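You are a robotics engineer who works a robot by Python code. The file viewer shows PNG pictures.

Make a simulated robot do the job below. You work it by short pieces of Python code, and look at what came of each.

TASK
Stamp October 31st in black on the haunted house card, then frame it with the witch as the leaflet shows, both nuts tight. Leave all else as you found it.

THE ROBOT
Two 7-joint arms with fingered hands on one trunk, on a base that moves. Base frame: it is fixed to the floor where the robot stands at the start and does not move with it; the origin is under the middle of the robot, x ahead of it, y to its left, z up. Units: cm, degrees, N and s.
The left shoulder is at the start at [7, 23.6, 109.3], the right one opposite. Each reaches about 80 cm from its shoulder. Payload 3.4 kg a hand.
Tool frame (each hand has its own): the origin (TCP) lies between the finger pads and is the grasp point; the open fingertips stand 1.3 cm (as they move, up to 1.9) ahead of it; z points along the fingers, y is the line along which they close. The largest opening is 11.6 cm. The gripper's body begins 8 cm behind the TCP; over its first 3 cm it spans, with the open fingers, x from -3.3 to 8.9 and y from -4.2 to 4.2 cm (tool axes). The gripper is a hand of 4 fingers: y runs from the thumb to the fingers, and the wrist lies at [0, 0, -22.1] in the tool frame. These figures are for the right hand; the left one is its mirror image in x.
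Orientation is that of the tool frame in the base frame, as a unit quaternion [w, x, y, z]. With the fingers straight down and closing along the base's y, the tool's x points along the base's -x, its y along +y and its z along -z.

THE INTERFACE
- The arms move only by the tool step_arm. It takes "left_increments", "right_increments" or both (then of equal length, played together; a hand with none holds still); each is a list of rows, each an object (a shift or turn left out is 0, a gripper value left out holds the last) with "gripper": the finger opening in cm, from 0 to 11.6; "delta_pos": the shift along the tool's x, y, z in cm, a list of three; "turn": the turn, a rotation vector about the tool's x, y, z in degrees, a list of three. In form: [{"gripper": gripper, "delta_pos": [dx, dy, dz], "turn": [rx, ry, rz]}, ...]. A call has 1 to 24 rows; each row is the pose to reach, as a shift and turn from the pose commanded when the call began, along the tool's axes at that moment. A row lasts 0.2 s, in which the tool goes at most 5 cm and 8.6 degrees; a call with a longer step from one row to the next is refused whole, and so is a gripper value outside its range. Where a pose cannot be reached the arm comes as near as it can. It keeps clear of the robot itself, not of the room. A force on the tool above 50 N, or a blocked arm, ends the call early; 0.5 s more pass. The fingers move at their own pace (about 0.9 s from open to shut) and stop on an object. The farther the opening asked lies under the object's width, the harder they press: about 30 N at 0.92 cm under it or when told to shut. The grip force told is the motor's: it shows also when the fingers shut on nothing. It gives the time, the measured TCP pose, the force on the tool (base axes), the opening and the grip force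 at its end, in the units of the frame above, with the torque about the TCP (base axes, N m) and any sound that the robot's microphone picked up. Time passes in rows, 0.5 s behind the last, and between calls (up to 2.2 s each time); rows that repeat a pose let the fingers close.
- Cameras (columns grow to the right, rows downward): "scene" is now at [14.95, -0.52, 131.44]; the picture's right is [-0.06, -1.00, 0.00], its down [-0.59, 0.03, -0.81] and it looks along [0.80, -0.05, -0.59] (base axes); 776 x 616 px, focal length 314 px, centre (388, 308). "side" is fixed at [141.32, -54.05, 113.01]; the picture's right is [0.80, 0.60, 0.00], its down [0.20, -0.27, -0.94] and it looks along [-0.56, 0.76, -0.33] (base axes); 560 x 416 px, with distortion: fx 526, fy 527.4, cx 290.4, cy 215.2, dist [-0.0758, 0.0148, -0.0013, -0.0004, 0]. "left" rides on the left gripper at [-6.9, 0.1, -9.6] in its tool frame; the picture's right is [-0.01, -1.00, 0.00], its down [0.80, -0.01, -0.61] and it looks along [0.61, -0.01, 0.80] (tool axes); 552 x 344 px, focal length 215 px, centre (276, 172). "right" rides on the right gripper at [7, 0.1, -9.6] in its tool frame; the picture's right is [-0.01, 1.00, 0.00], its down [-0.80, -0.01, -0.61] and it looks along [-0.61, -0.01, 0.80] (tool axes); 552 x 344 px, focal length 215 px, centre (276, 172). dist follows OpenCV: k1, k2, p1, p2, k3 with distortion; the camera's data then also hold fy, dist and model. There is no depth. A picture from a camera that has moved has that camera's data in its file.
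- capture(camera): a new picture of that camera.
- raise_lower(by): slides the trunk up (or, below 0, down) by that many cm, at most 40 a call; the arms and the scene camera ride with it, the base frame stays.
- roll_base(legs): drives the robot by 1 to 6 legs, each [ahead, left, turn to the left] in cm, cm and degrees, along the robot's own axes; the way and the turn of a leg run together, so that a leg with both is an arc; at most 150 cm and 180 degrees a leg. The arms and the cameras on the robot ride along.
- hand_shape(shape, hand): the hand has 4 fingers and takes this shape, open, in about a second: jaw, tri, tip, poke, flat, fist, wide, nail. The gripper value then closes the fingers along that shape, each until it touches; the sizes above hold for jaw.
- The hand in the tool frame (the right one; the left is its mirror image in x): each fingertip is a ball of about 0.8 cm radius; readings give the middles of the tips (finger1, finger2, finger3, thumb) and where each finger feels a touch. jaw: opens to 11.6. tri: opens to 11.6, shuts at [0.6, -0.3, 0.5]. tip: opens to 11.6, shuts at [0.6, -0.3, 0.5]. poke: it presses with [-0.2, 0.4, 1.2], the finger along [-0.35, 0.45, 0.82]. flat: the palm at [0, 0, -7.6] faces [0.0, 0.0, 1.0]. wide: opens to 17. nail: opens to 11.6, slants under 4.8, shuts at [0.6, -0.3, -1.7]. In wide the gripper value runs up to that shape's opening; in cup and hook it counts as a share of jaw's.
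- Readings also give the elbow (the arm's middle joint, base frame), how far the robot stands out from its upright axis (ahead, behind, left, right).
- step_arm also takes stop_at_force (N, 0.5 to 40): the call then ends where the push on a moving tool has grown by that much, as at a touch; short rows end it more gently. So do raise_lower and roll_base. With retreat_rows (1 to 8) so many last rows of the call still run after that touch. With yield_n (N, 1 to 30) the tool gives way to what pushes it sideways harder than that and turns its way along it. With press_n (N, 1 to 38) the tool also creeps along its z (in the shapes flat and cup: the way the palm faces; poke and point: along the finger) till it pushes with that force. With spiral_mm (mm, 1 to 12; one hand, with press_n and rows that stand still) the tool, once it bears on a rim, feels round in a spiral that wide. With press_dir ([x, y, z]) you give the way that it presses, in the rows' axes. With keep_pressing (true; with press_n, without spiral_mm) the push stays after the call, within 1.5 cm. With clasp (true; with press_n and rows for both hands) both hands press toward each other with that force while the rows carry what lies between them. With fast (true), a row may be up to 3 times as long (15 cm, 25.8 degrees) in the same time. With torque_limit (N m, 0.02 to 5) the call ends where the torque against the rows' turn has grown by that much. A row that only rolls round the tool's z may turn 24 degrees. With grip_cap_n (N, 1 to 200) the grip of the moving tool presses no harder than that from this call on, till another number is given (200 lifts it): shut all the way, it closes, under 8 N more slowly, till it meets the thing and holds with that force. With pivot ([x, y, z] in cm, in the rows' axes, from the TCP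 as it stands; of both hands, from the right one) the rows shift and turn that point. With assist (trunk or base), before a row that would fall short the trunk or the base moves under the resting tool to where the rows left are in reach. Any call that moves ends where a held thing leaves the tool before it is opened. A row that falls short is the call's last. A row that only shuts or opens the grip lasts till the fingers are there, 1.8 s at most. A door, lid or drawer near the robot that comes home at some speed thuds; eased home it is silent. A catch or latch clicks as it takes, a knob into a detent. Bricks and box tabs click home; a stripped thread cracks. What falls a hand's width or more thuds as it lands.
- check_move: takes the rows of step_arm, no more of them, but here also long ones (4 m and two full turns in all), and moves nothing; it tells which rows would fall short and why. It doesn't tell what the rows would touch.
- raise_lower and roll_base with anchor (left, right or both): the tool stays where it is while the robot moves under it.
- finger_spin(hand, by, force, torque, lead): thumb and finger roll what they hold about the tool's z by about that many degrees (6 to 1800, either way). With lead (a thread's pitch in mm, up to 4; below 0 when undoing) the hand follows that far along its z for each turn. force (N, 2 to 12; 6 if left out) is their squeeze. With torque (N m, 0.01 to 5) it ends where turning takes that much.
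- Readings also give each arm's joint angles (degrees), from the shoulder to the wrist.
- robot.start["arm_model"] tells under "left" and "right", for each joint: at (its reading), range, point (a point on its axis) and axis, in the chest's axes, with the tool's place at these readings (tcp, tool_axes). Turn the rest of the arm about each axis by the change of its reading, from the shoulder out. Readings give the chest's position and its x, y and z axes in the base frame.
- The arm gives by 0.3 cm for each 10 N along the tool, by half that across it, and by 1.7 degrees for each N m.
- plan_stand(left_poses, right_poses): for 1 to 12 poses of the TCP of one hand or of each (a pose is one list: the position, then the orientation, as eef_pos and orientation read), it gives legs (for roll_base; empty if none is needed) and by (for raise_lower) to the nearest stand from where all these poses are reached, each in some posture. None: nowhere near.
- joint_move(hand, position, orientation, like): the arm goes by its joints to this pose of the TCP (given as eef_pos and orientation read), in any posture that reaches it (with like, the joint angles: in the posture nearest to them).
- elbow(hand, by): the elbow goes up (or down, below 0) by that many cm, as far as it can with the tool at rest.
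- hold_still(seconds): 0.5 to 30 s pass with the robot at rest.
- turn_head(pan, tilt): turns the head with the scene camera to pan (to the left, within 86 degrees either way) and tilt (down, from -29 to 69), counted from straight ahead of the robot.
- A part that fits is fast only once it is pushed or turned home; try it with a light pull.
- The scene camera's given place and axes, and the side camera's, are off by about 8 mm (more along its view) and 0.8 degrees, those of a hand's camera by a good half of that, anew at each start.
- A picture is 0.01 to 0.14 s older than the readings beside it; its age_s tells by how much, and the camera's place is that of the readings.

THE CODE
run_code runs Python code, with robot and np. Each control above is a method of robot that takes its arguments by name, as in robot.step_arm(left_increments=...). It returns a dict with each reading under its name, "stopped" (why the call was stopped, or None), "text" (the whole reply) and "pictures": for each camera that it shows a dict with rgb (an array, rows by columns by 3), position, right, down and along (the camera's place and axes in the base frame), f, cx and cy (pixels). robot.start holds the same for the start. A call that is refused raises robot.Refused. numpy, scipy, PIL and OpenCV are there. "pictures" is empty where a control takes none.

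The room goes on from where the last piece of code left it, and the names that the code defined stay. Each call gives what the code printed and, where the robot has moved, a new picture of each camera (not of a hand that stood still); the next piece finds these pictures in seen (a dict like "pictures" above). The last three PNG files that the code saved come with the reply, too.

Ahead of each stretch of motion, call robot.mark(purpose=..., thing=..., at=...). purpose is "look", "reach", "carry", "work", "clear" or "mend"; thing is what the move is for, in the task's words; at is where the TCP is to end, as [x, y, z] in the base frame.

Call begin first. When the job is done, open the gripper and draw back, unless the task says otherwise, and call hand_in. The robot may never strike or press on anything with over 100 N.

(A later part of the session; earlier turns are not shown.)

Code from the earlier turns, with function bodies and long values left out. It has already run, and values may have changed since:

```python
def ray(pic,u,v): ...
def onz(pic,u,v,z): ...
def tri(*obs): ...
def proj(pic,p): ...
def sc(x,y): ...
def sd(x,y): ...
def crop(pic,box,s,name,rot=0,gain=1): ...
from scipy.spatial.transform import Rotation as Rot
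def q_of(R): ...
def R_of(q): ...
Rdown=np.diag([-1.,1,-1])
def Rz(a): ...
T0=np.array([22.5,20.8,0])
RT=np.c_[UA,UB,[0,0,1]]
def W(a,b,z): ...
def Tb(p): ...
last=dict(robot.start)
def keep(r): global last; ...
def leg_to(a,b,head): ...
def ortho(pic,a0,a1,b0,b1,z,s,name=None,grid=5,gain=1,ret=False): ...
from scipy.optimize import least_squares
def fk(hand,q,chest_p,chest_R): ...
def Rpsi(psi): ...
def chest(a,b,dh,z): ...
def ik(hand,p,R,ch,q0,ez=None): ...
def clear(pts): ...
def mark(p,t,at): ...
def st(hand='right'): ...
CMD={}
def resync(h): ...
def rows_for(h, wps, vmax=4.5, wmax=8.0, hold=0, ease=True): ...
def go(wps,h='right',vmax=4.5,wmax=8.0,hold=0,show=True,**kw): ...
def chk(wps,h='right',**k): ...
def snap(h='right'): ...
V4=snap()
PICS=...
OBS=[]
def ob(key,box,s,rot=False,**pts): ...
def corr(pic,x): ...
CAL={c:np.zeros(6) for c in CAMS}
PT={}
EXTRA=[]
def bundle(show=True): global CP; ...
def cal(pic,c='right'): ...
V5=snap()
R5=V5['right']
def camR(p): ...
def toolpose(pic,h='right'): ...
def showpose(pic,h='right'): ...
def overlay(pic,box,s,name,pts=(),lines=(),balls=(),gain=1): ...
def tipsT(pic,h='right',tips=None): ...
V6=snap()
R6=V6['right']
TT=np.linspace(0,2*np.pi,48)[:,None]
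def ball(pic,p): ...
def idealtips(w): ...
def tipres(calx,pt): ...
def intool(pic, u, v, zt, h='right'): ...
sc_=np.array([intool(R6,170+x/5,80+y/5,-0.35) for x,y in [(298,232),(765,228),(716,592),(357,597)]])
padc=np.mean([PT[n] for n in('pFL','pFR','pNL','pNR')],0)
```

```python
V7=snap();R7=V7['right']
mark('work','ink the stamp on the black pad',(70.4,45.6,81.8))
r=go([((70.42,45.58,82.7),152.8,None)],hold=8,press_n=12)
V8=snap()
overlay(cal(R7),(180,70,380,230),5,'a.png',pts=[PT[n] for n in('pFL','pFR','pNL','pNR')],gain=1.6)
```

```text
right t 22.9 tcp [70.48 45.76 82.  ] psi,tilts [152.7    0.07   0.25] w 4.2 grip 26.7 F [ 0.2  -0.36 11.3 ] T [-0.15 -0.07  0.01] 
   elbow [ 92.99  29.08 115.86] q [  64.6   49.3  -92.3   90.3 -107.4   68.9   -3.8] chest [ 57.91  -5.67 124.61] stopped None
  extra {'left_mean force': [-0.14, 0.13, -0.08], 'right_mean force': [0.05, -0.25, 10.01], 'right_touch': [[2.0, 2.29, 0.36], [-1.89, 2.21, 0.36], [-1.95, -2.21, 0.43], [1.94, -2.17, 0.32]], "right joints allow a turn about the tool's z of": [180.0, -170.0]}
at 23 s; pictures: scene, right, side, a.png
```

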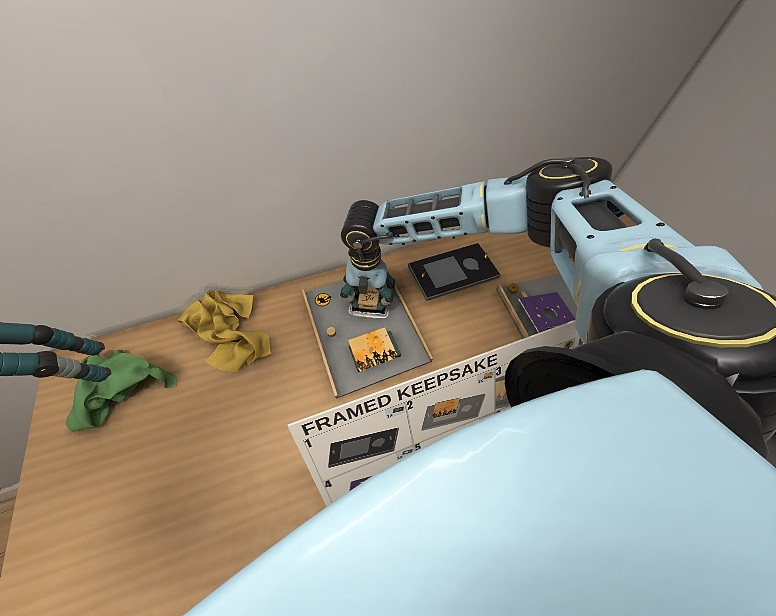

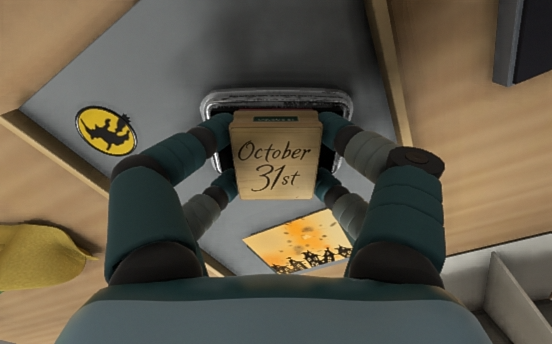

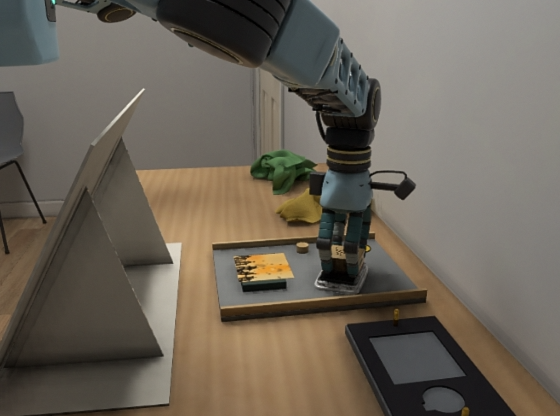

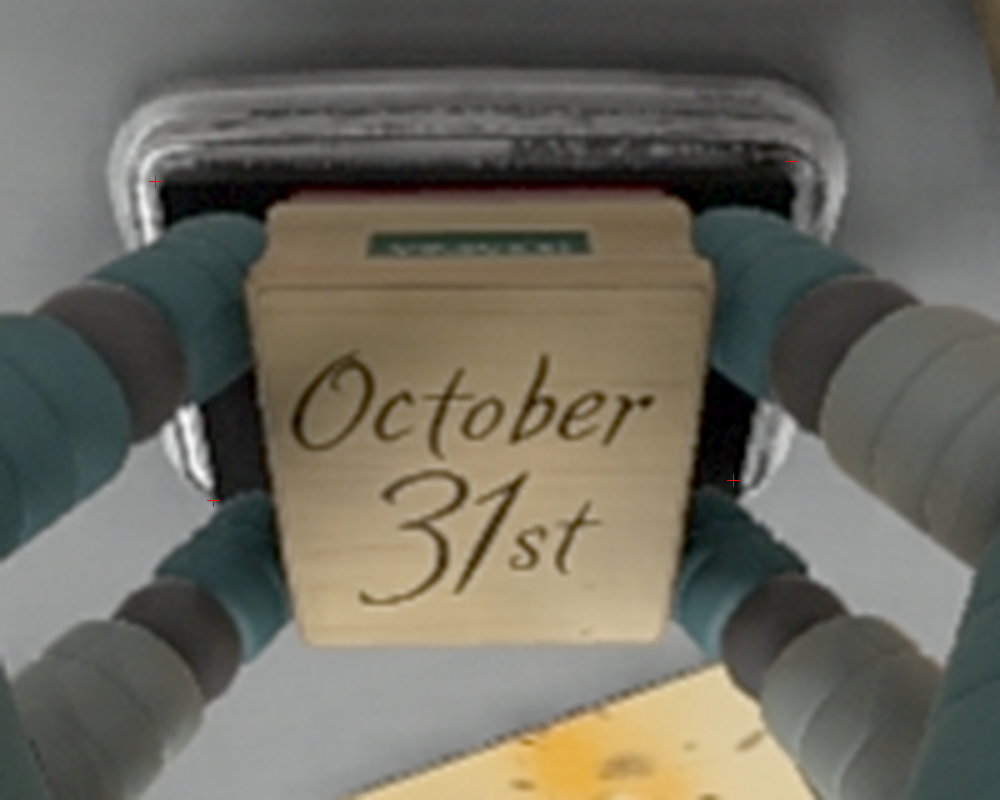

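```python
def raw(rows,h='right',show=True,**kw):
    r=keep(robot.step_arm(**{h+'_increments':rows},**kw))
    if show: st(h)
    extra={k:v for k,v in r.items() if k not in robot.start and 'joints allow' not in k and not (k.startswith('left') and h=='right')}
    if extra: print('  extra',extra)
    return r
def cop(h='right'):
    F=np.array(last[h+'_wrist_force'])@RT;T=np.array(last[h+'_torque'])@RT*100
    return np.array([-(T[1]+2.0*F[0])/F[2],(T[0]-2.0*F[1])/F[2]])
Rc=Rpsi(152.8)
tv=Rc.T@RT@np.array([-0.9,-0.42,0])*0.45
r=raw([dict(turn=[float(x) for x in tv])]*6,press_n=14,pivot=[0,0,2.0])
TILT=tv.copy();print('cop',cop())
```

```text
right t 24.3 tcp [70.43 45.77 81.99] psi,tilts [152.7   -0.04   0.23] w 4.2 grip 26.7 F [ 0.23  0.49 13.4 ] T [-0.14 -0.07  0.04] 
   elbow [ 92.99  29.08 115.86] q [  64.6   49.2  -92.3   90.2 -107.5   68.9   -3.8] chest [ 57.92  -5.69 124.61] stopped None
  extra {'right_mean force': [0.1, -0.52, 13.17], 'right_touch': [[1.94, 2.27, 0.42], [-1.85, 2.29, 0.33], [-1.89, -2.2, 0.38], [1.93, -2.23, 0.33]]}
cop [ 0.46 -1.15]
at 24 s; pictures: scene, side
```

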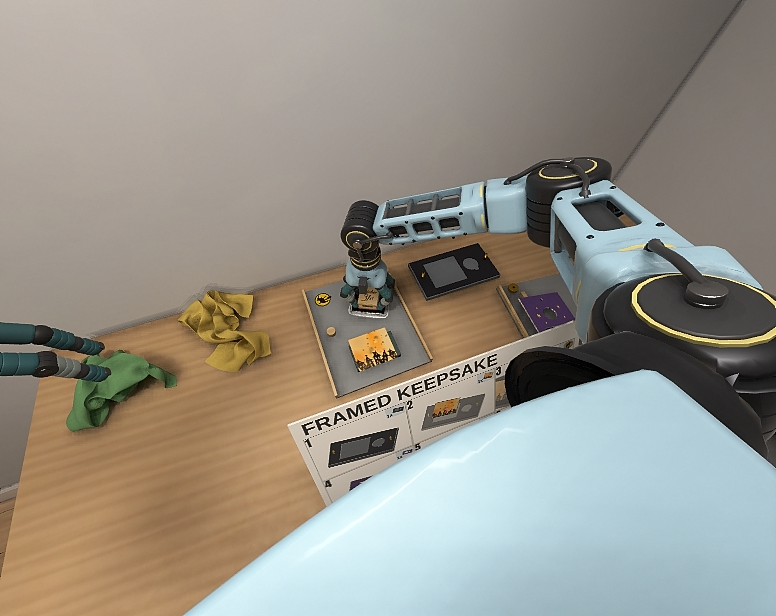

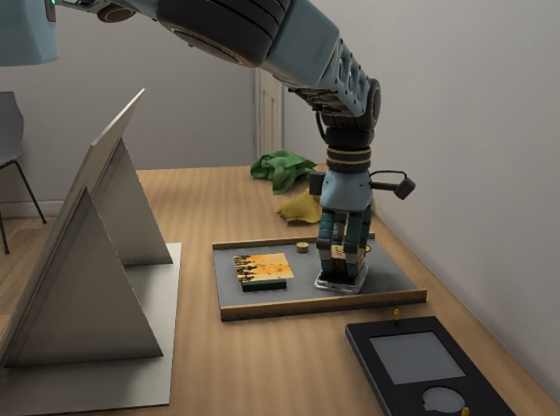

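```python
CMD['right'][0]=W(70.42,45.62,81.7);CMD['right'][1]=Rpsi(152.8)
mark('carry','stamp to the haunted house card',(67.05,35.35,82.5))
r=go([((70.42,45.62,83.6),152.8,None,1.5),((67.05,35.35,83.6),180.9,None),((67.05,35.35,82.5),180.9,None,1.0)])
V9=snap();R9=V9['right']
overlay(cal(R9),(170,70,390,260),5,'a.png',pts=[PT[n] for n in('cFL','cFR','cNL','cNR')],gain=1.3)
showpose(R9)
```

```text
right t 26.0 tcp [67.08 35.48 82.16] psi,tilts [-179.1     0.01    0.26] w 4.2 grip 26.3 F [-1.01 -0.53 -0.1 ] T [-0.03  0.    0.02] 
   elbow [ 94.07  28.   115.81] q [  63.1   52.3  -97.3  112.2 -117.2   70.8  -10.9] chest [ 57.99  -5.48 124.63] stopped None
  extra {'right_touch': [[1.86, 2.25, 0.41], [-1.94, 2.32, 0.42], [-1.95, -2.28, 0.3], [1.94, -2.2, 0.32]], "right joints allow a turn about the tool's z of": [190.0, -170.0]}
pic pose [70.32 45.8  81.83] [152.91  -0.08   0.22]
at 26 s; pictures: scene, right, side, a.png
```

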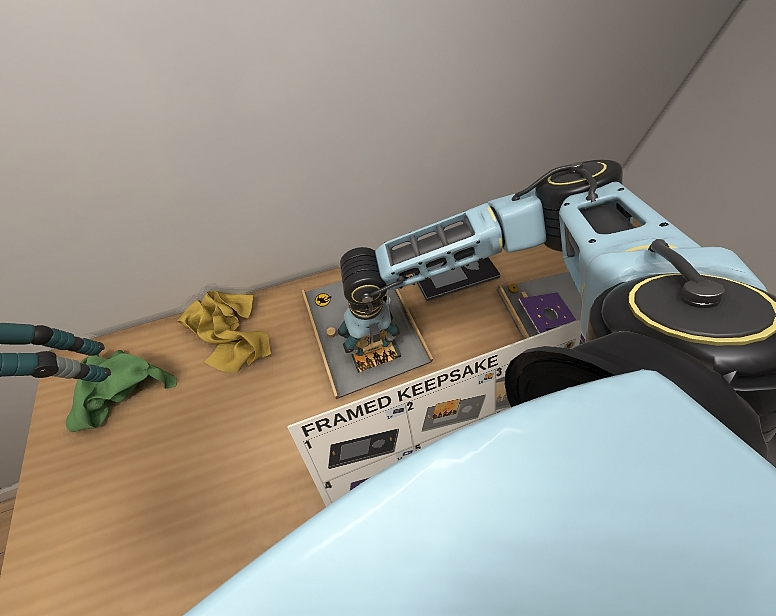

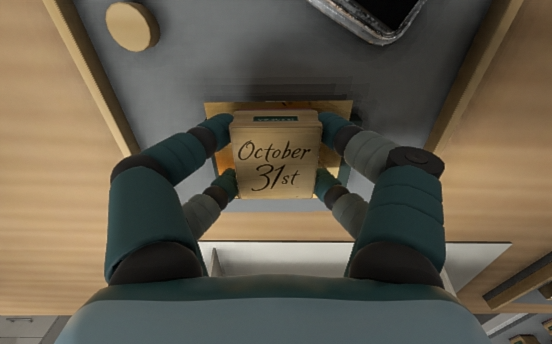

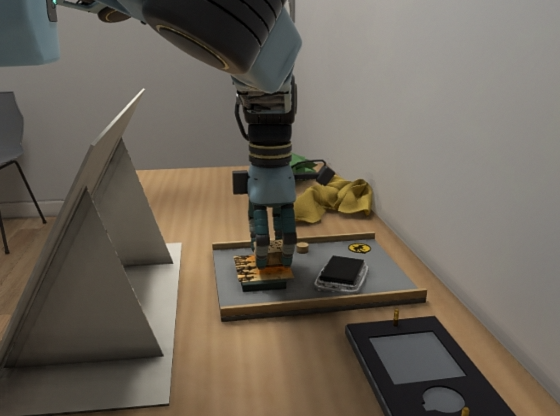

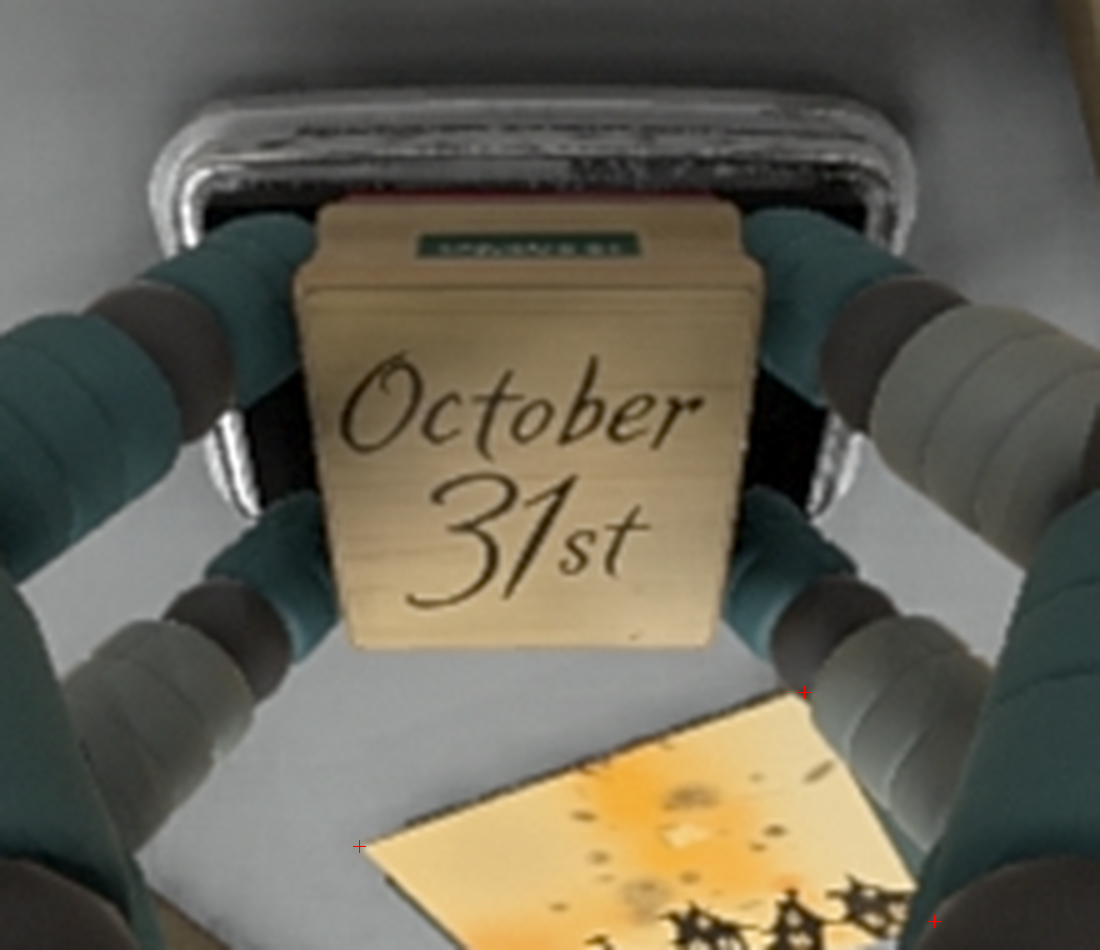

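```python
V9=snap();R9=V9['right'];showpose(R9)
overlay(cal(R9),(180,80,380,240),5.5,'a.png',pts=[PT[n] for n in('cFL','cFR','cNL','cNR')],gain=1.4)
def pic(cam='right'): return robot.capture(camera=cam)['pictures'][cam]
```

```text
pic pose [66.97 35.38 82.1 ] [-178.91   -0.02    0.34]
at 26 s; pictures: a.png
```

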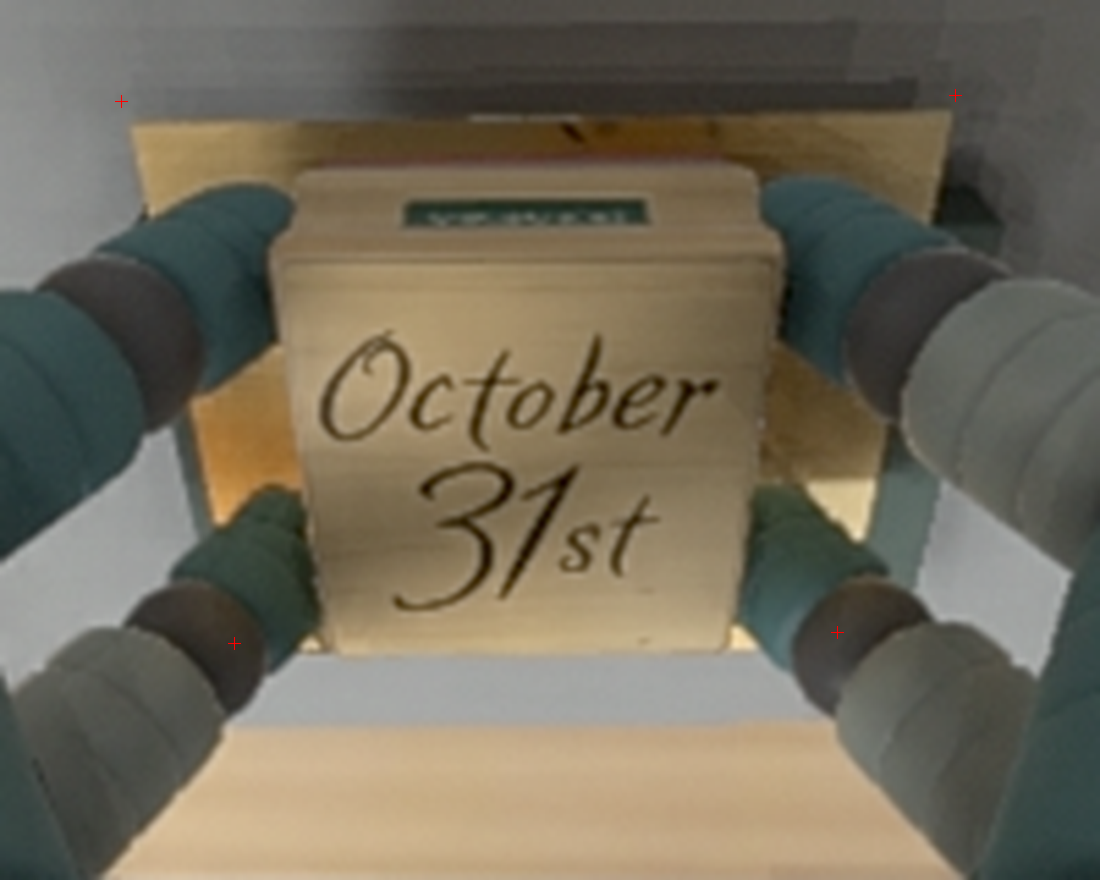

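```python
PICS['R9']=(R9,'right');ob('R9',(180,80),5.5,cFL=(131,124),cFR=(951,110))
mark('work','stamp October 31st on the haunted house card',(67.0,35.4,81.7))
r=raw([dict(delta_pos=[0,0,0])]*8,press_n=18);print('cop',cop())
Vp=r['pictures']
```

```text
right t 27.8 tcp [66.77 35.51 81.47] psi,tilts [-179.1    -0.09    0.21] w 4.21 grip 26.7 F [ 1.28  0.1  18.1 ] T [-0.04 -0.1   0.02] 
   elbow [ 94.02  27.86 115.21] q [  62.3   51.4  -97.4  110.6 -117.6   70.   -11.3] chest [ 57.79  -5.81 124.55] stopped None
  extra {'right_mean force': [0.45, -0.34, 13.54], 'right_touch': [[1.88, 2.27, 0.41], [-1.96, 2.26, 0.45], [-1.95, -2.18, 0.49], [1.87, -2.17, 0.24]]}
cop [ 0.44 -0.23]
at 28 s; pictures: scene, right, side
```

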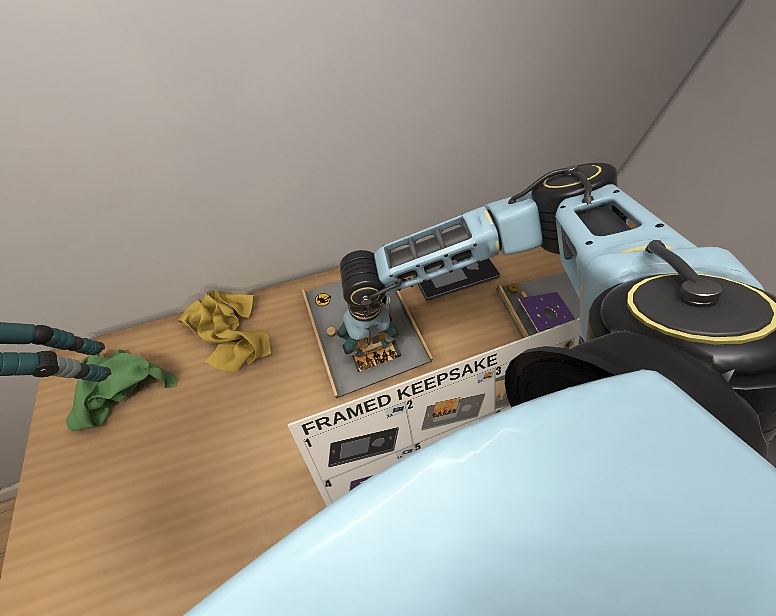

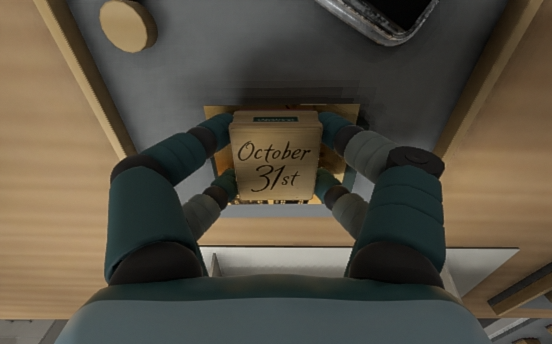

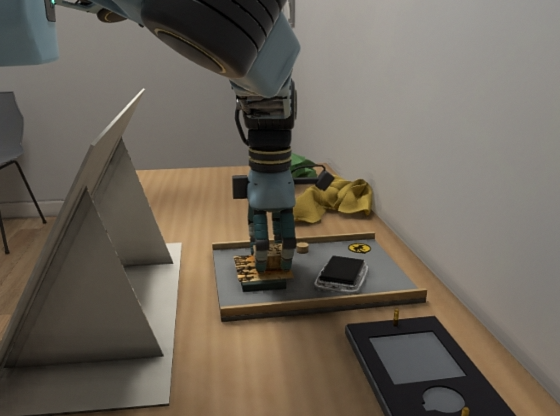

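```python
mark('carry','stamp back to its place',(75.2,36.1,80.5))
r=raw([dict(delta_pos=[0,0,-z]) for z in (0.6,1.5,2.8)])
crop(pic('side'),(215,215,345,315),8,'a.png',gain=1.3)
```

```text
right t 29.1 tcp [67.04 35.31 83.63] psi,tilts [-179.2     0.07    0.41] w 4.21 grip 26.5 F [-1.06 -0.03 -1.2 ] T [-0.01 -0.01 -0.01] 
   elbow [ 94.68  27.97 116.2 ] q [  64.    53.4  -96.1  114.4 -115.9   72.7  -10.7] chest [ 57.97  -5.51 124.51] stopped None
  extra {'right_touch': [[1.96, 2.26, 0.35], [-1.92, 2.3, 0.4], [-1.83, -2.22, 0.4], [1.92, -2.22, 0.32]]}
at 29 s; pictures: scene, right, side, a.png
```

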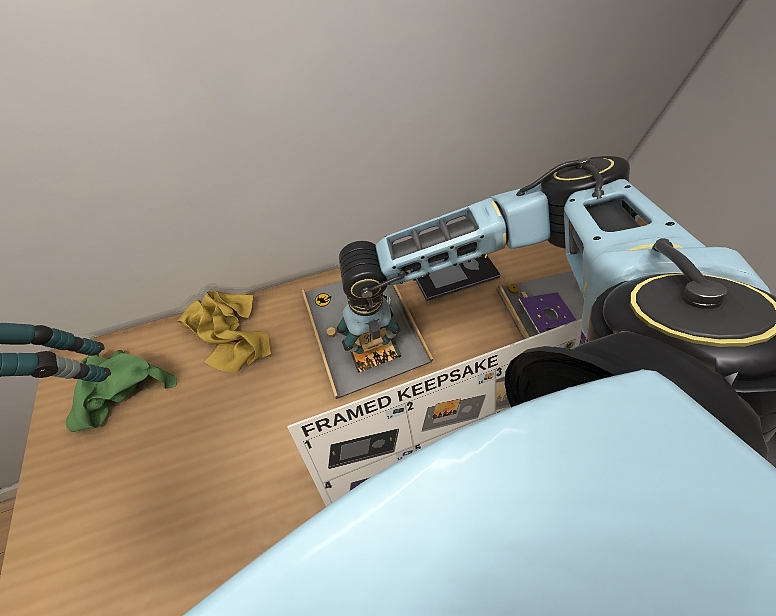

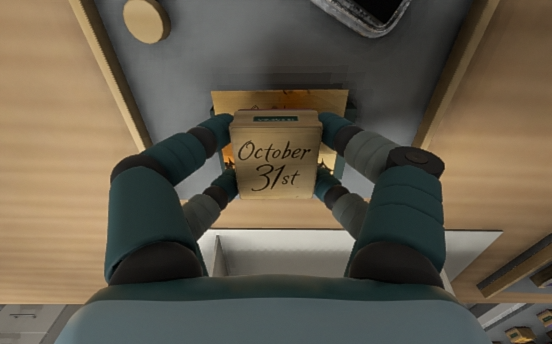

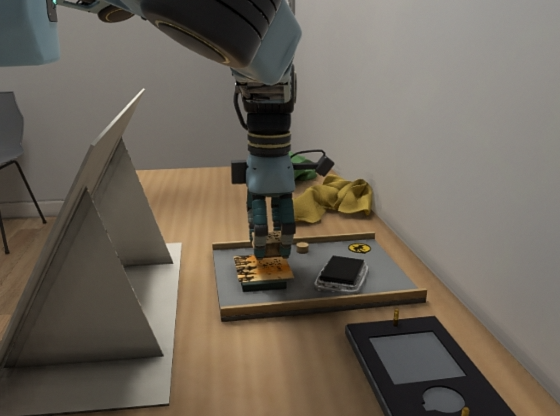

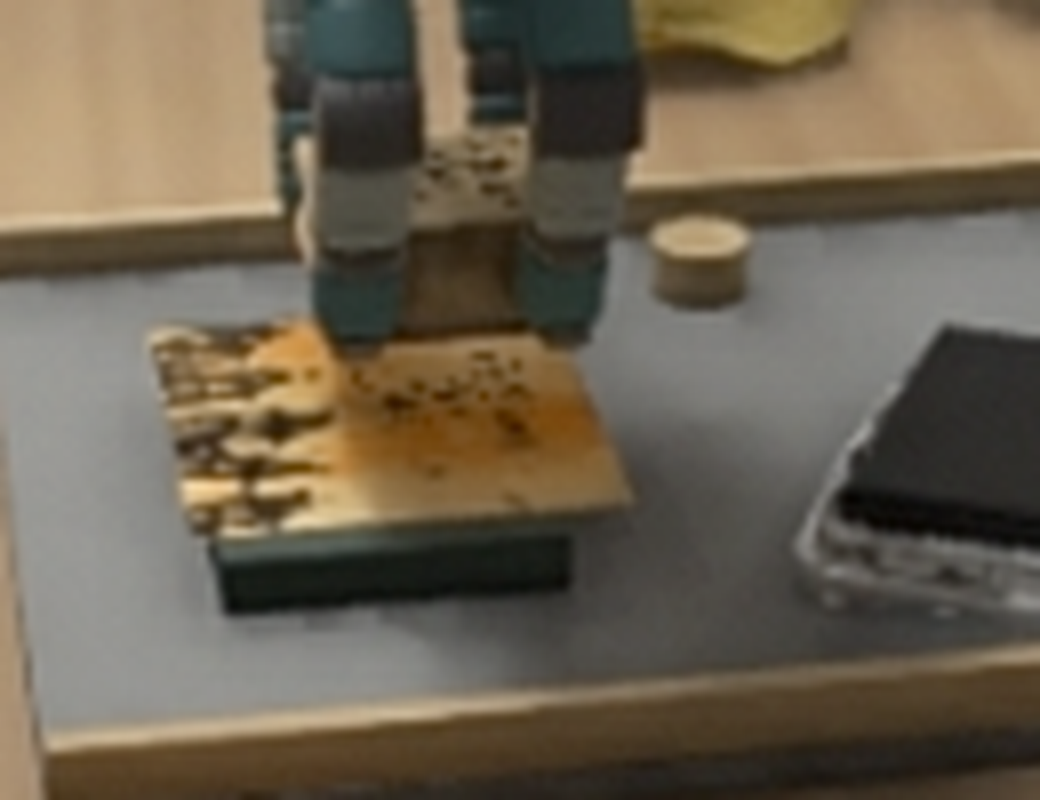

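```python
def blend(h,g):
    CMD[h][0]=CMD[h][0]+g*(np.array(last[h+'_eef_pos'])-CMD[h][0])
    d=Rot.from_matrix(R_of(last[h+'_orientation'])@CMD[h][1].T).as_rotvec()
    CMD[h][1]=Rot.from_rotvec(g*d).as_matrix()@CMD[h][1]
def go(wps,h='right',vmax=4.5,wmax=8.0,hold=0,show=True,g=0.25,**kw):
    rows,end=rows_for(h,wps,vmax,wmax,hold)
    r=keep(robot.step_arm(**{h+'_increments':rows},**kw))
    CMD[h]=end
    if r['stopped'] or 'press_n' in kw: CMD[h][0]=np.array(last[h+'_eef_pos'],float)
    elif np.linalg.norm(last[h+'_wrist_force'])<3: blend(h,g)
    if show: st(h)
    extra={k:v for k,v in r.items() if k not in robot.start and 'joints allow' not in k and not (k.startswith('left') and h=='right')}
    if extra: print('  extra',extra)
    return r
CMD['right'][0]=W(67.04,35.35,83.62);CMD['right'][1]=RT@Rot.from_euler('ZYX',[180.85,0.02,0.3],degrees=True).as_matrix()@Rz(90)@Rdown
r=go([((75.15,36.05,83.6),89.5,None),((75.15,36.05,82.2),89.5,None,1.0)])
R10=pic();showpose(R10)
crop(R10,(200,70,370,270),6,'a.png',gain=1.3)
ortho(cal(R10),61,74,28,40,79.68,70,'b.png',grid=0)
```

```text
right t 32.2 tcp [75.03 36.23 82.41] psi,tilts [89.72 -0.04 -0.11] w 4.21 grip 26.1 F [-0.28  0.15 -0.6 ] T [ 0.01  0.01 -0.02] 
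   elbow [ 99.81  23.33 116.91] q [  55.3   67.2  -89.4  116.1 -117.4   68.7   68.8] chest [ 58.04  -5.54 124.36] stopped None
  extra {'right_touch': [[1.91, 2.29, 0.49], [-1.87, 2.27, 0.41], [-1.86, -2.16, 0.45], [1.85, -2.26, 0.25]]}
pic pose [75.07 36.19 82.17] [89.85 -0.14 -0.2 ]
at 32 s; pictures: scene, right, side, a.png, b.png
```

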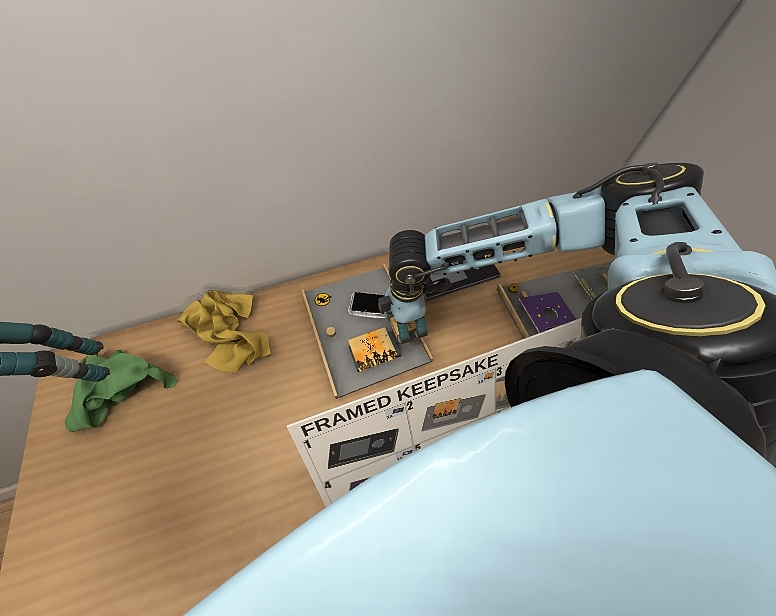

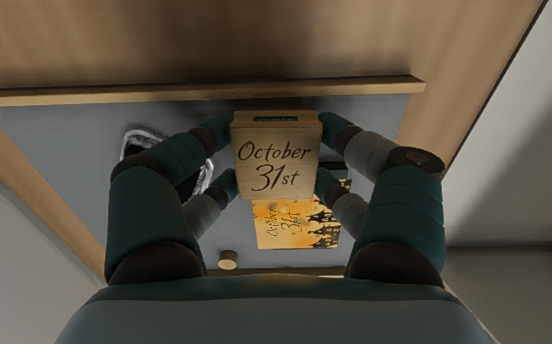

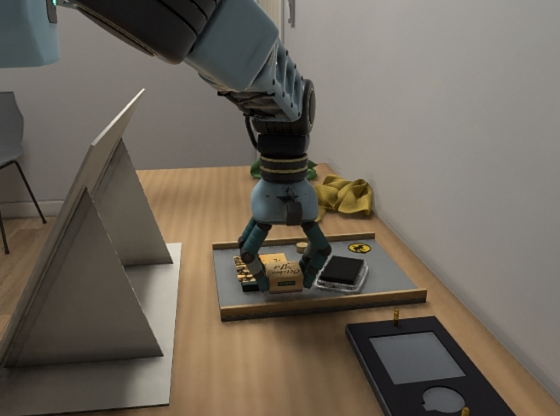

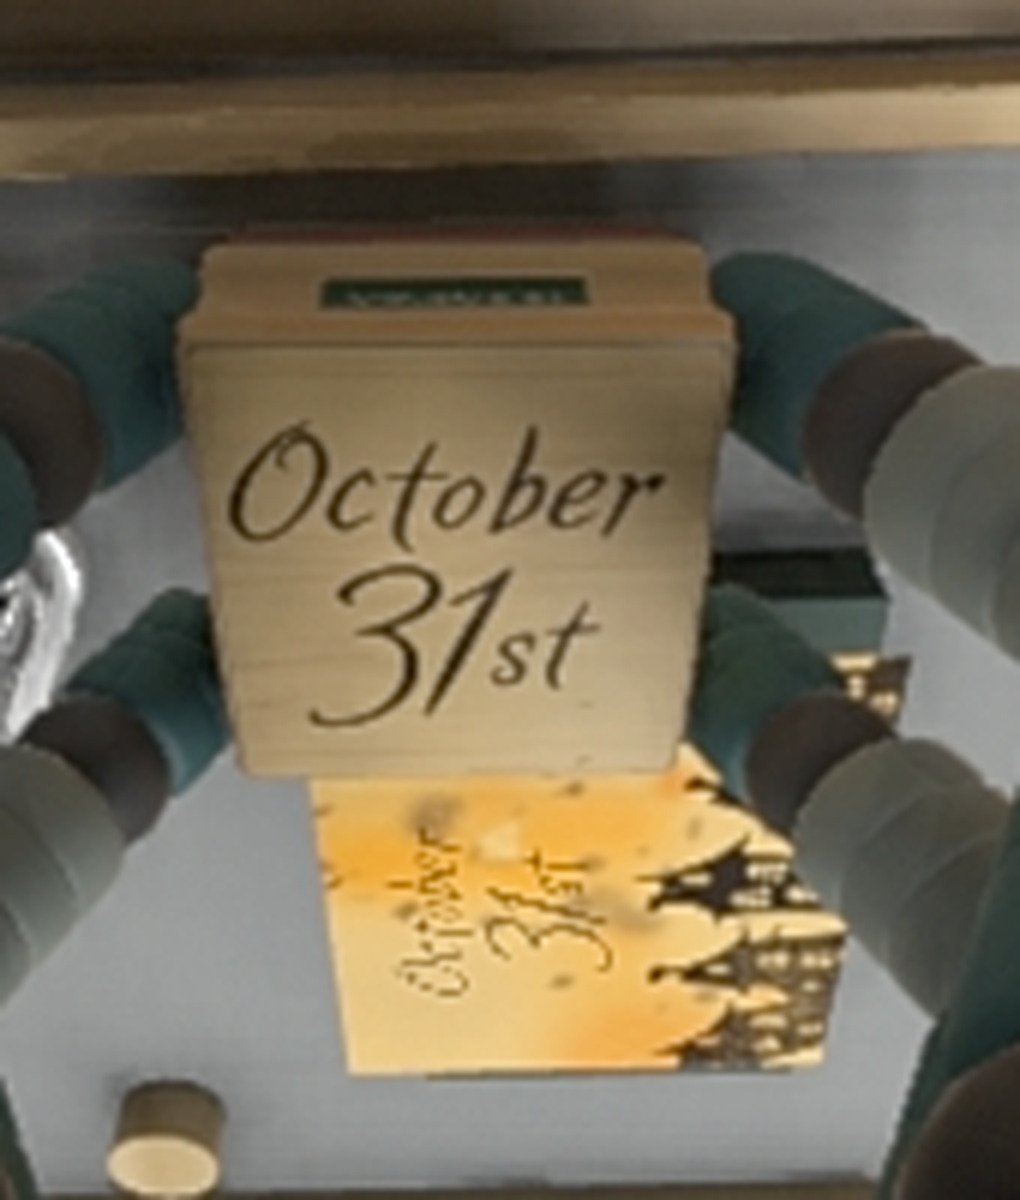

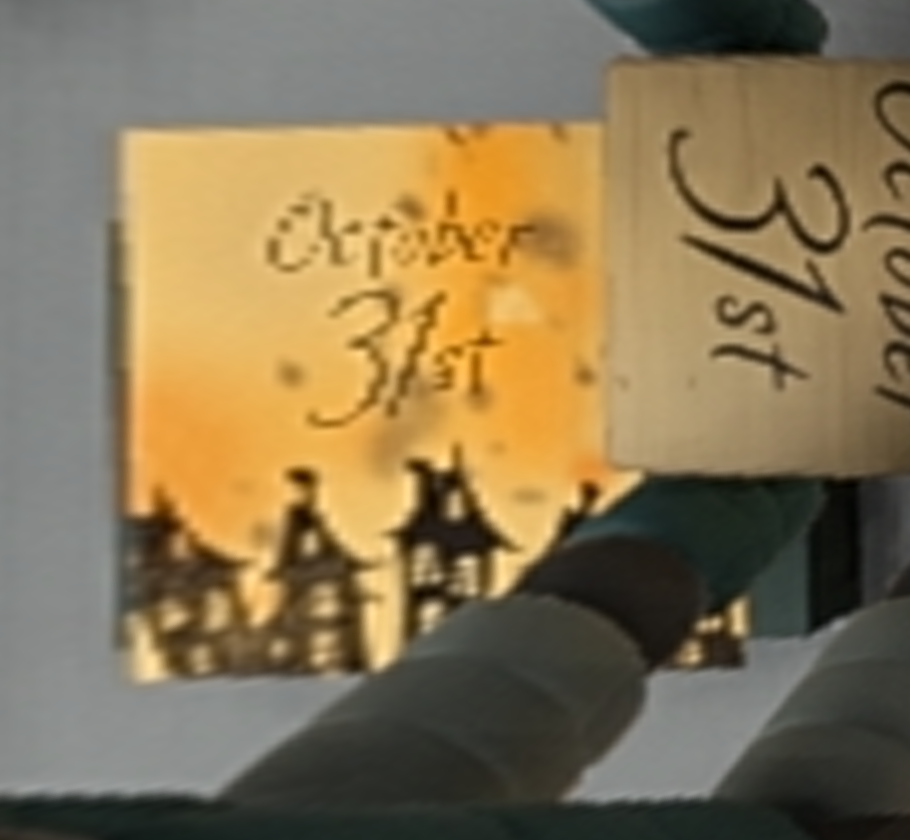

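```python
PICS['R10']=(R10,'right')
r=go([((75.17,36.05,81.6),89.5,None),((75.17,36.05,80.3),89.5,None)],vmax=0.4,stop_at_force=2.5)
```

```text
right t 33.8 tcp [75.06 36.15 80.48] psi,tilts [89.72 -0.04 -0.11] w 4.21 grip 26.6 F [0.21 0.06 0.2 ] T [-0.02 -0.01  0.01] 
   elbow [ 99.51  23.52 116.14] q [  53.5   65.6  -90.2  113.4 -119.1   66.4   68.6] chest [ 58.03  -5.54 124.36] stopped None
  extra {'right_touch': [[1.91, 2.27, 0.44], [-1.92, 2.33, 0.41], [-1.94, -2.23, 0.41], [1.89, -2.25, 0.2]]}
at 34 s; pictures: scene, right, side
```

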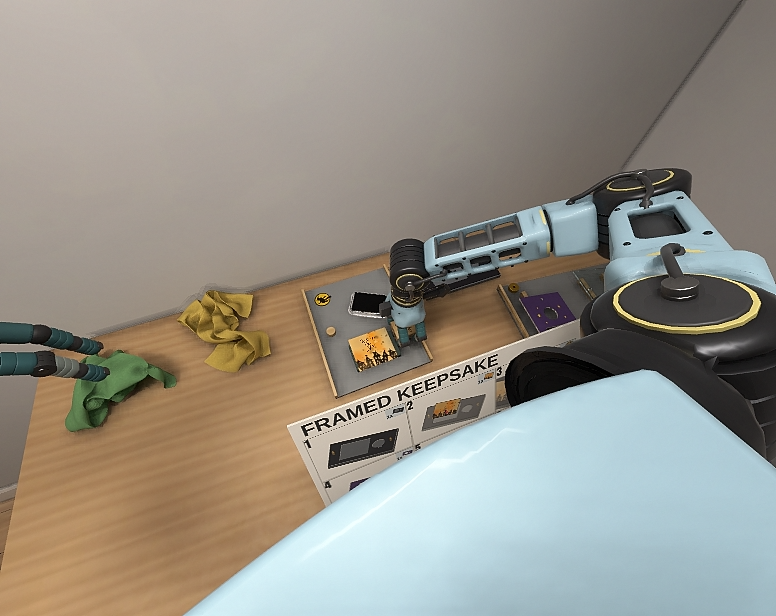

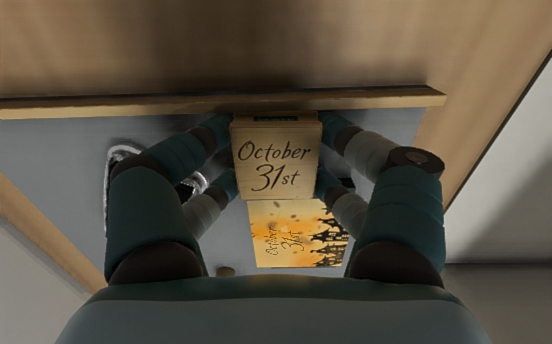

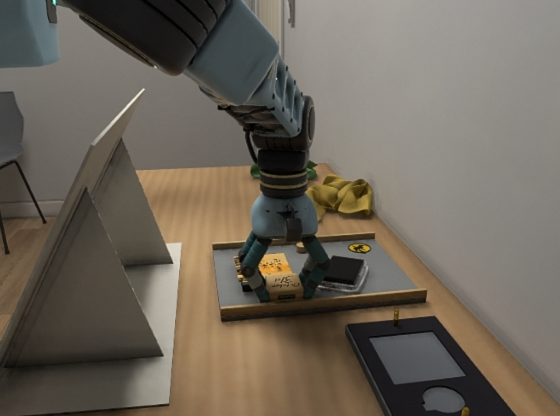

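```python
mark('clear','October 31st stamp',(75.15,36.1,83.5))
r=go([((75.17,36.08,80.35),89.5,5.3)],hold=1,show=False)
mark('reach','haunted house card',(67.1,34.25,82.5))
r=go([((75.17,36.08,83.6),89.5,5.4,1.8),((67.1,34.25,83.6),90.8,9.0,3.0),((67.1,34.25,82.5),90.8,9.0,1.2)])
R11=pic();showpose(R11)
overlay(cal(R11),(170,70,390,230),6,'a.png',pts=[PT[n] for n in('cFL','cFR','cNL','cNR')],balls=tipsT(R11),gain=1.1)
```

```text
extra {'right_touch': [None, None, None, [2.57, -3.23, 0.42]]}
right t 36.5 tcp [67.24 34.42 82.6 ] psi,tilts [90.8   0.26  0.02] w 8.81 grip 0.0 F [0.02 0.57 0.5 ] T [0.04 0.02 0.02] 
   elbow [ 95.22  26.43 114.06] q [  54.7   54.   -88.2  115.5 -120.8   75.5   78.7] chest [ 58.02  -5.54 124.37] stopped None
pic pose [67.07 34.33 82.42] [91.08  0.16 -0.13]
at 36 s; pictures: scene, right, side, a.png
```

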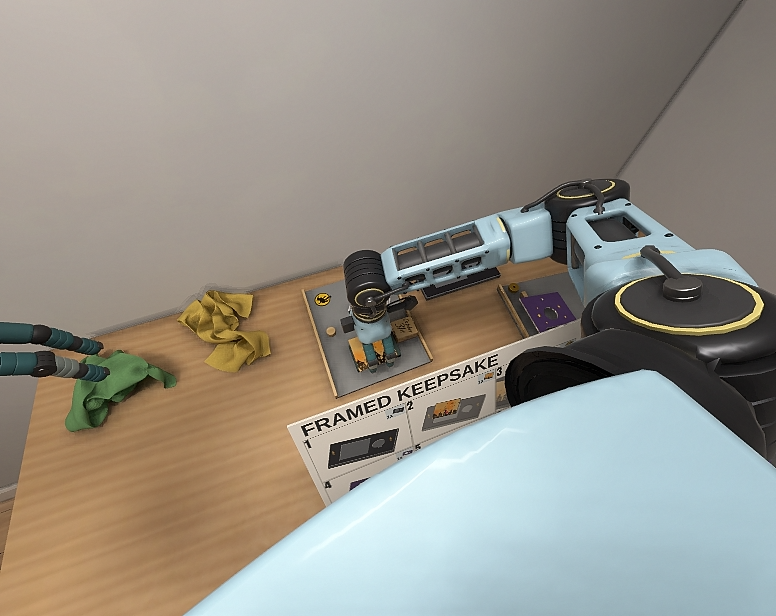

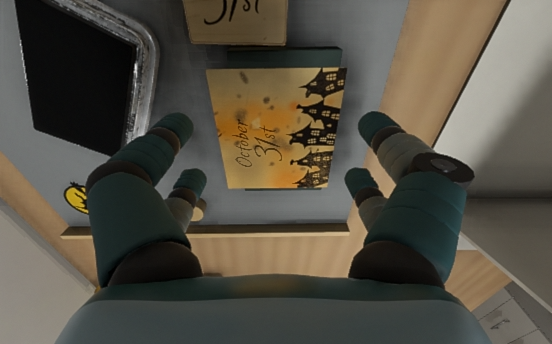

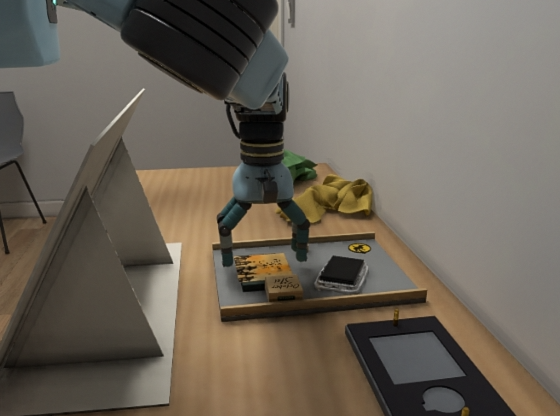

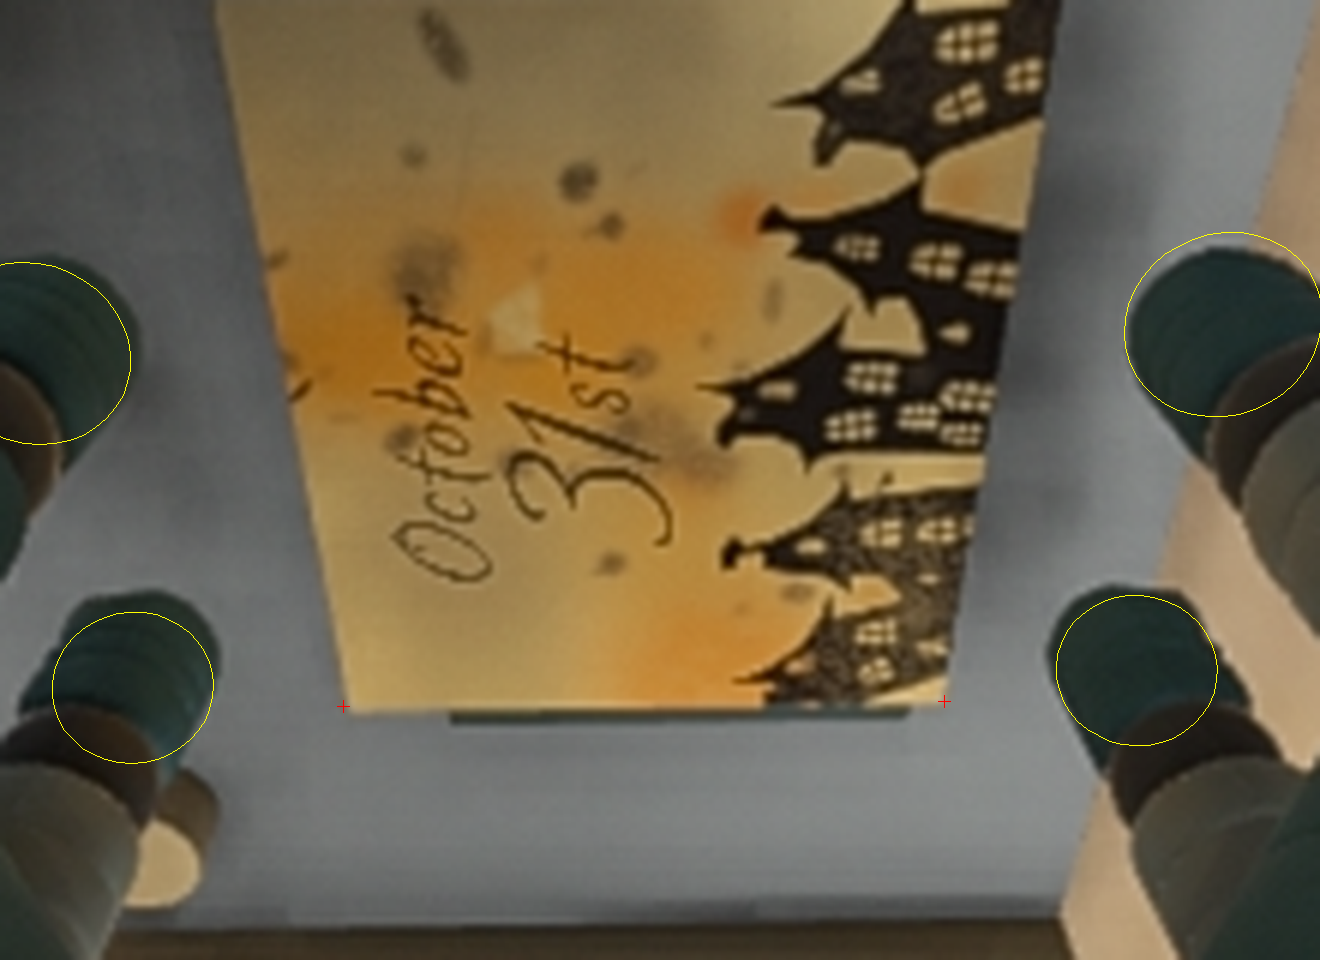

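```python
from scipy.ndimage import map_coordinates, gaussian_filter1d
def samp(pic,ptsT):
    uv=proj(pic,T0+ptsT@RT.T);im=pic['rgb'].astype(float)
    return np.stack([map_coordinates(im[...,c],[uv[:,1]-.5,uv[:,0]-.5],order=3,mode='nearest') for c in range(3)],-1)
def edge(pic,p0,p1,rng=0.3,n=15,lo=.08,hi=.92,wt=None,sign=0):
    p0=np.array(p0,float);p1=np.array(p1,float);t=p1-p0;t/=np.linalg.norm(t);nn=np.array([t[1],-t[0],0]);nn/=np.linalg.norm(nn)
    ds=np.linspace(-rng,rng,61);ss=np.linspace(lo,hi,n)
    Pp=p0+(p1-p0)*ss[:,None,None,None]+nn*ds[None,:,None,None]+t*np.array([-.1,0,.1])[None,None,:,None]
    v=samp(pic,Pp.reshape(-1,3)).reshape(n,61,3,3).mean(2)
    g=gaussian_filter1d(v,2,axis=1,order=1)
    g=np.linalg.norm(g,axis=2) if wt is None else (g@np.array(wt))*(sign if sign else 1)
    if wt is not None and sign==0: g=np.abs(g)
    k=g[:,3:-3].argmax(1)+3;d=ds[k]
    s=least_squares(lambda x:x[0]+x[1]*(ss-.5)-d,[np.median(d),0],loss='cauchy',f_scale=.02)
    q0=p0+nn*(s.x[0]-.5*s.x[1]);q1=p1+nn*(s.x[0]+.5*s.x[1])
    return q0,q1,int((np.abs(s.fun)<.04).sum())
def rectpts(c,L,Wd,ang,z):
    R2_=Rz(ang);return np.array([np.array([c[0],c[1],z])+R2_@np.array([x*L/2,y*Wd/2,0]) for x,y in((-1,-1),(1,-1),(1,1),(-1,1))])
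def isect(l1,l2):
    A=np.c_[(l1[1]-l1[0])[:2],-(l2[1]-l2[0])[:2]];s=np.linalg.solve(A,(l2[0]-l1[0])[:2]);return l1[0]+s[0]*(l1[1]-l1[0])
def fitrect(pic,c,L,Wd,ang,z,rng=.3,show=True,**k):
    C=rectpts(c,L,Wd,ang,z);E=[edge(pic,C[i],C[(i+1)%4],rng,**k) for i in range(4)]
    C=np.array([isect(E[i-1],E[i]) for i in range(4)])
    angs=[(np.degrees(np.arctan2(*(E[i][1]-E[i][0])[1::-1]))-90*i-ang+180)%360-180+ang for i in range(4)]
    Ls=(np.linalg.norm(C[1]-C[0])+np.linalg.norm(C[2]-C[3]))/2;Ws=(np.linalg.norm(C[3]-C[0])+np.linalg.norm(C[2]-C[1]))/2
    if show: print('centre',C.mean(0),'size %.2f x %.2f'%(Ls,Ws),'angles',np.array(angs),'mean %.2f'%np.mean(angs),'inl',[e[2] for e in E])
    return C
def addobs(key,pic_,names,C):
    for n,uv in zip(names,proj(pic_,T0+np.array(C)@RT.T)):
        OBS[:]=[o for o in OBS if not(o[0]==key and o[1]==n)];OBS.append((key,n,uv[0],uv[1]))
PICS['R11']=(R11,'right');CN=['cNL','cNR','cFR','cFL']
for key in ('R11','R4','R3'):
    p_=cal(PICS[key][0]);C=fitrect(p_,(67.1,34.25),8.8,7.9,0.9,79.68);addobs(key,p_,CN,C)
OBS[:]=[o for o in OBS if o[1]!='fNR']
bundle()
def clr():
    t,Rt,pts=fk('right',np.array(last['right_joint angles']),np.array(last['chest position']),np.array(last['chest axes']).T);return round(clear(pts),1)
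print(clr())
```

```text
centre [67.01 34.22 79.68] size 8.77 x 7.85 angles [1.09 1.02 1.22 0.53] mean 0.96 inl [11, 14, 15, 11]
centre [67.25 34.4  79.68] size 8.72 x 7.73 angles [0.65 0.95 0.97 0.72] mean 0.82 inl [8, 14, 14, 11]
centre [67.17 34.3  79.68] size 8.76 x 7.76 angles [1.51 1.09 1.14 0.91] mean 1.16 inl [8, 12, 11, 8]
right [-0.04  0.42 -0.52  0.23  0.2  -0.  ] +- [0.05 0.05 0.09 0.13 0.14 0.15]
scene [ 0.12 -0.11  0.61 -0.18  0.4  -0.04] +- [0.29 0.32 0.22 0.27 0.26 0.22]
side [ 0.03 -0.19  0.43 -0.25 -0.66 -0.46] +- [0.24 0.24 0.25 0.2  0.2  0.23]
D rms 0.20 []
R1 rms 0.37 []
R11 rms 0.23 []
R2 rms 0.25 []
R3 rms 0.24 []
R4 rms 0.23 []
R5 rms 0.21 []
R6 rms 0.27 []
R9 rms 0.12 []
S2 rms 0.24 []
cFL [62.74 38.04 79.8 ]; cFR [71.46 38.22 79.78]; cNL [62.78 30.15 79.75]; cNR [71.59 30.37 79.68]; fFL [84.06 53.88 79.3 ]; fFR [104.59  53.91  79.28]; fNL [83.99 42.5  79.16]; kFL [87.28 52.19 79.26]; kFR [96.1  52.09 79.33]; kNL [87.31 44.2  79.26]; kNR [96.06 44.18 79.26]; knob [59.79 41.61 79.67]; pFL [68.13 49.38 80.15]; pFR [74.99 45.92 79.87]; pNL [65.86 45.13 80.09]; pNR [72.73 41.59 79.7 ]; r1F [56.37 55.   79.63]; r1N [56.87 27.06 79.54]; r2F [77.74 55.44 79.6 ]; r2N [78.32 27.47 79.61]; sFL [72.79 38.32 80.87]; sFR [77.68 38.26 80.89]; sNL [72.68 33.83 80.88]; sNR [77.6  33.76 80.86]; witch [60.19 51.21 78.61]; 
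12.3
at 36 s; pictures: none, as the robot has not moved
```

```python
mark('reach','haunted house card',(67.07,34.2,80.4))
r=go([((67.07,34.18,80.35),90.8,8.7)],vmax=1.1,show=False)
r=go([((67.07,34.18,80.35),90.8,6.8)],hold=1,grip_cap_n=4)
print(last['right_fingertips'])
R12=pic();showpose(R12)
crop(R12,(150,60,410,260),5,'a.png',gain=1.2)
crop(pic('side'),(205,225,325,315),9,'b.png',gain=1.4)
```

```text
right t 38.4 tcp [67.04 34.19 80.32] psi,tilts [90.8   0.26  0.02] w 7.61 grip 3.7 F [0.36 0.06 0.1 ] T [-0.01  0.    0.02] 
   elbow [ 94.76  26.7  113.05] q [  53.9   52.1  -90.7  112.1 -122.6   72.5   78.9] chest [ 57.95  -5.52 124.56] stopped None
  extra {'right_touch': [[1.88, 3.94, 0.18], [-1.81, 3.89, 0.27], [-1.88, -3.95, 0.21], [1.9, -3.89, 0.24]]}
[[1.92, 4.5, 0.44], [-1.9, 4.47, 0.53], [-1.91, -4.46, 0.5], [1.94, -4.5, 0.53]]
pic pose [67.07 34.23 80.33] [91.01  0.11 -0.18]
at 38 s; pictures: scene, right, side, a.png, b.png
```

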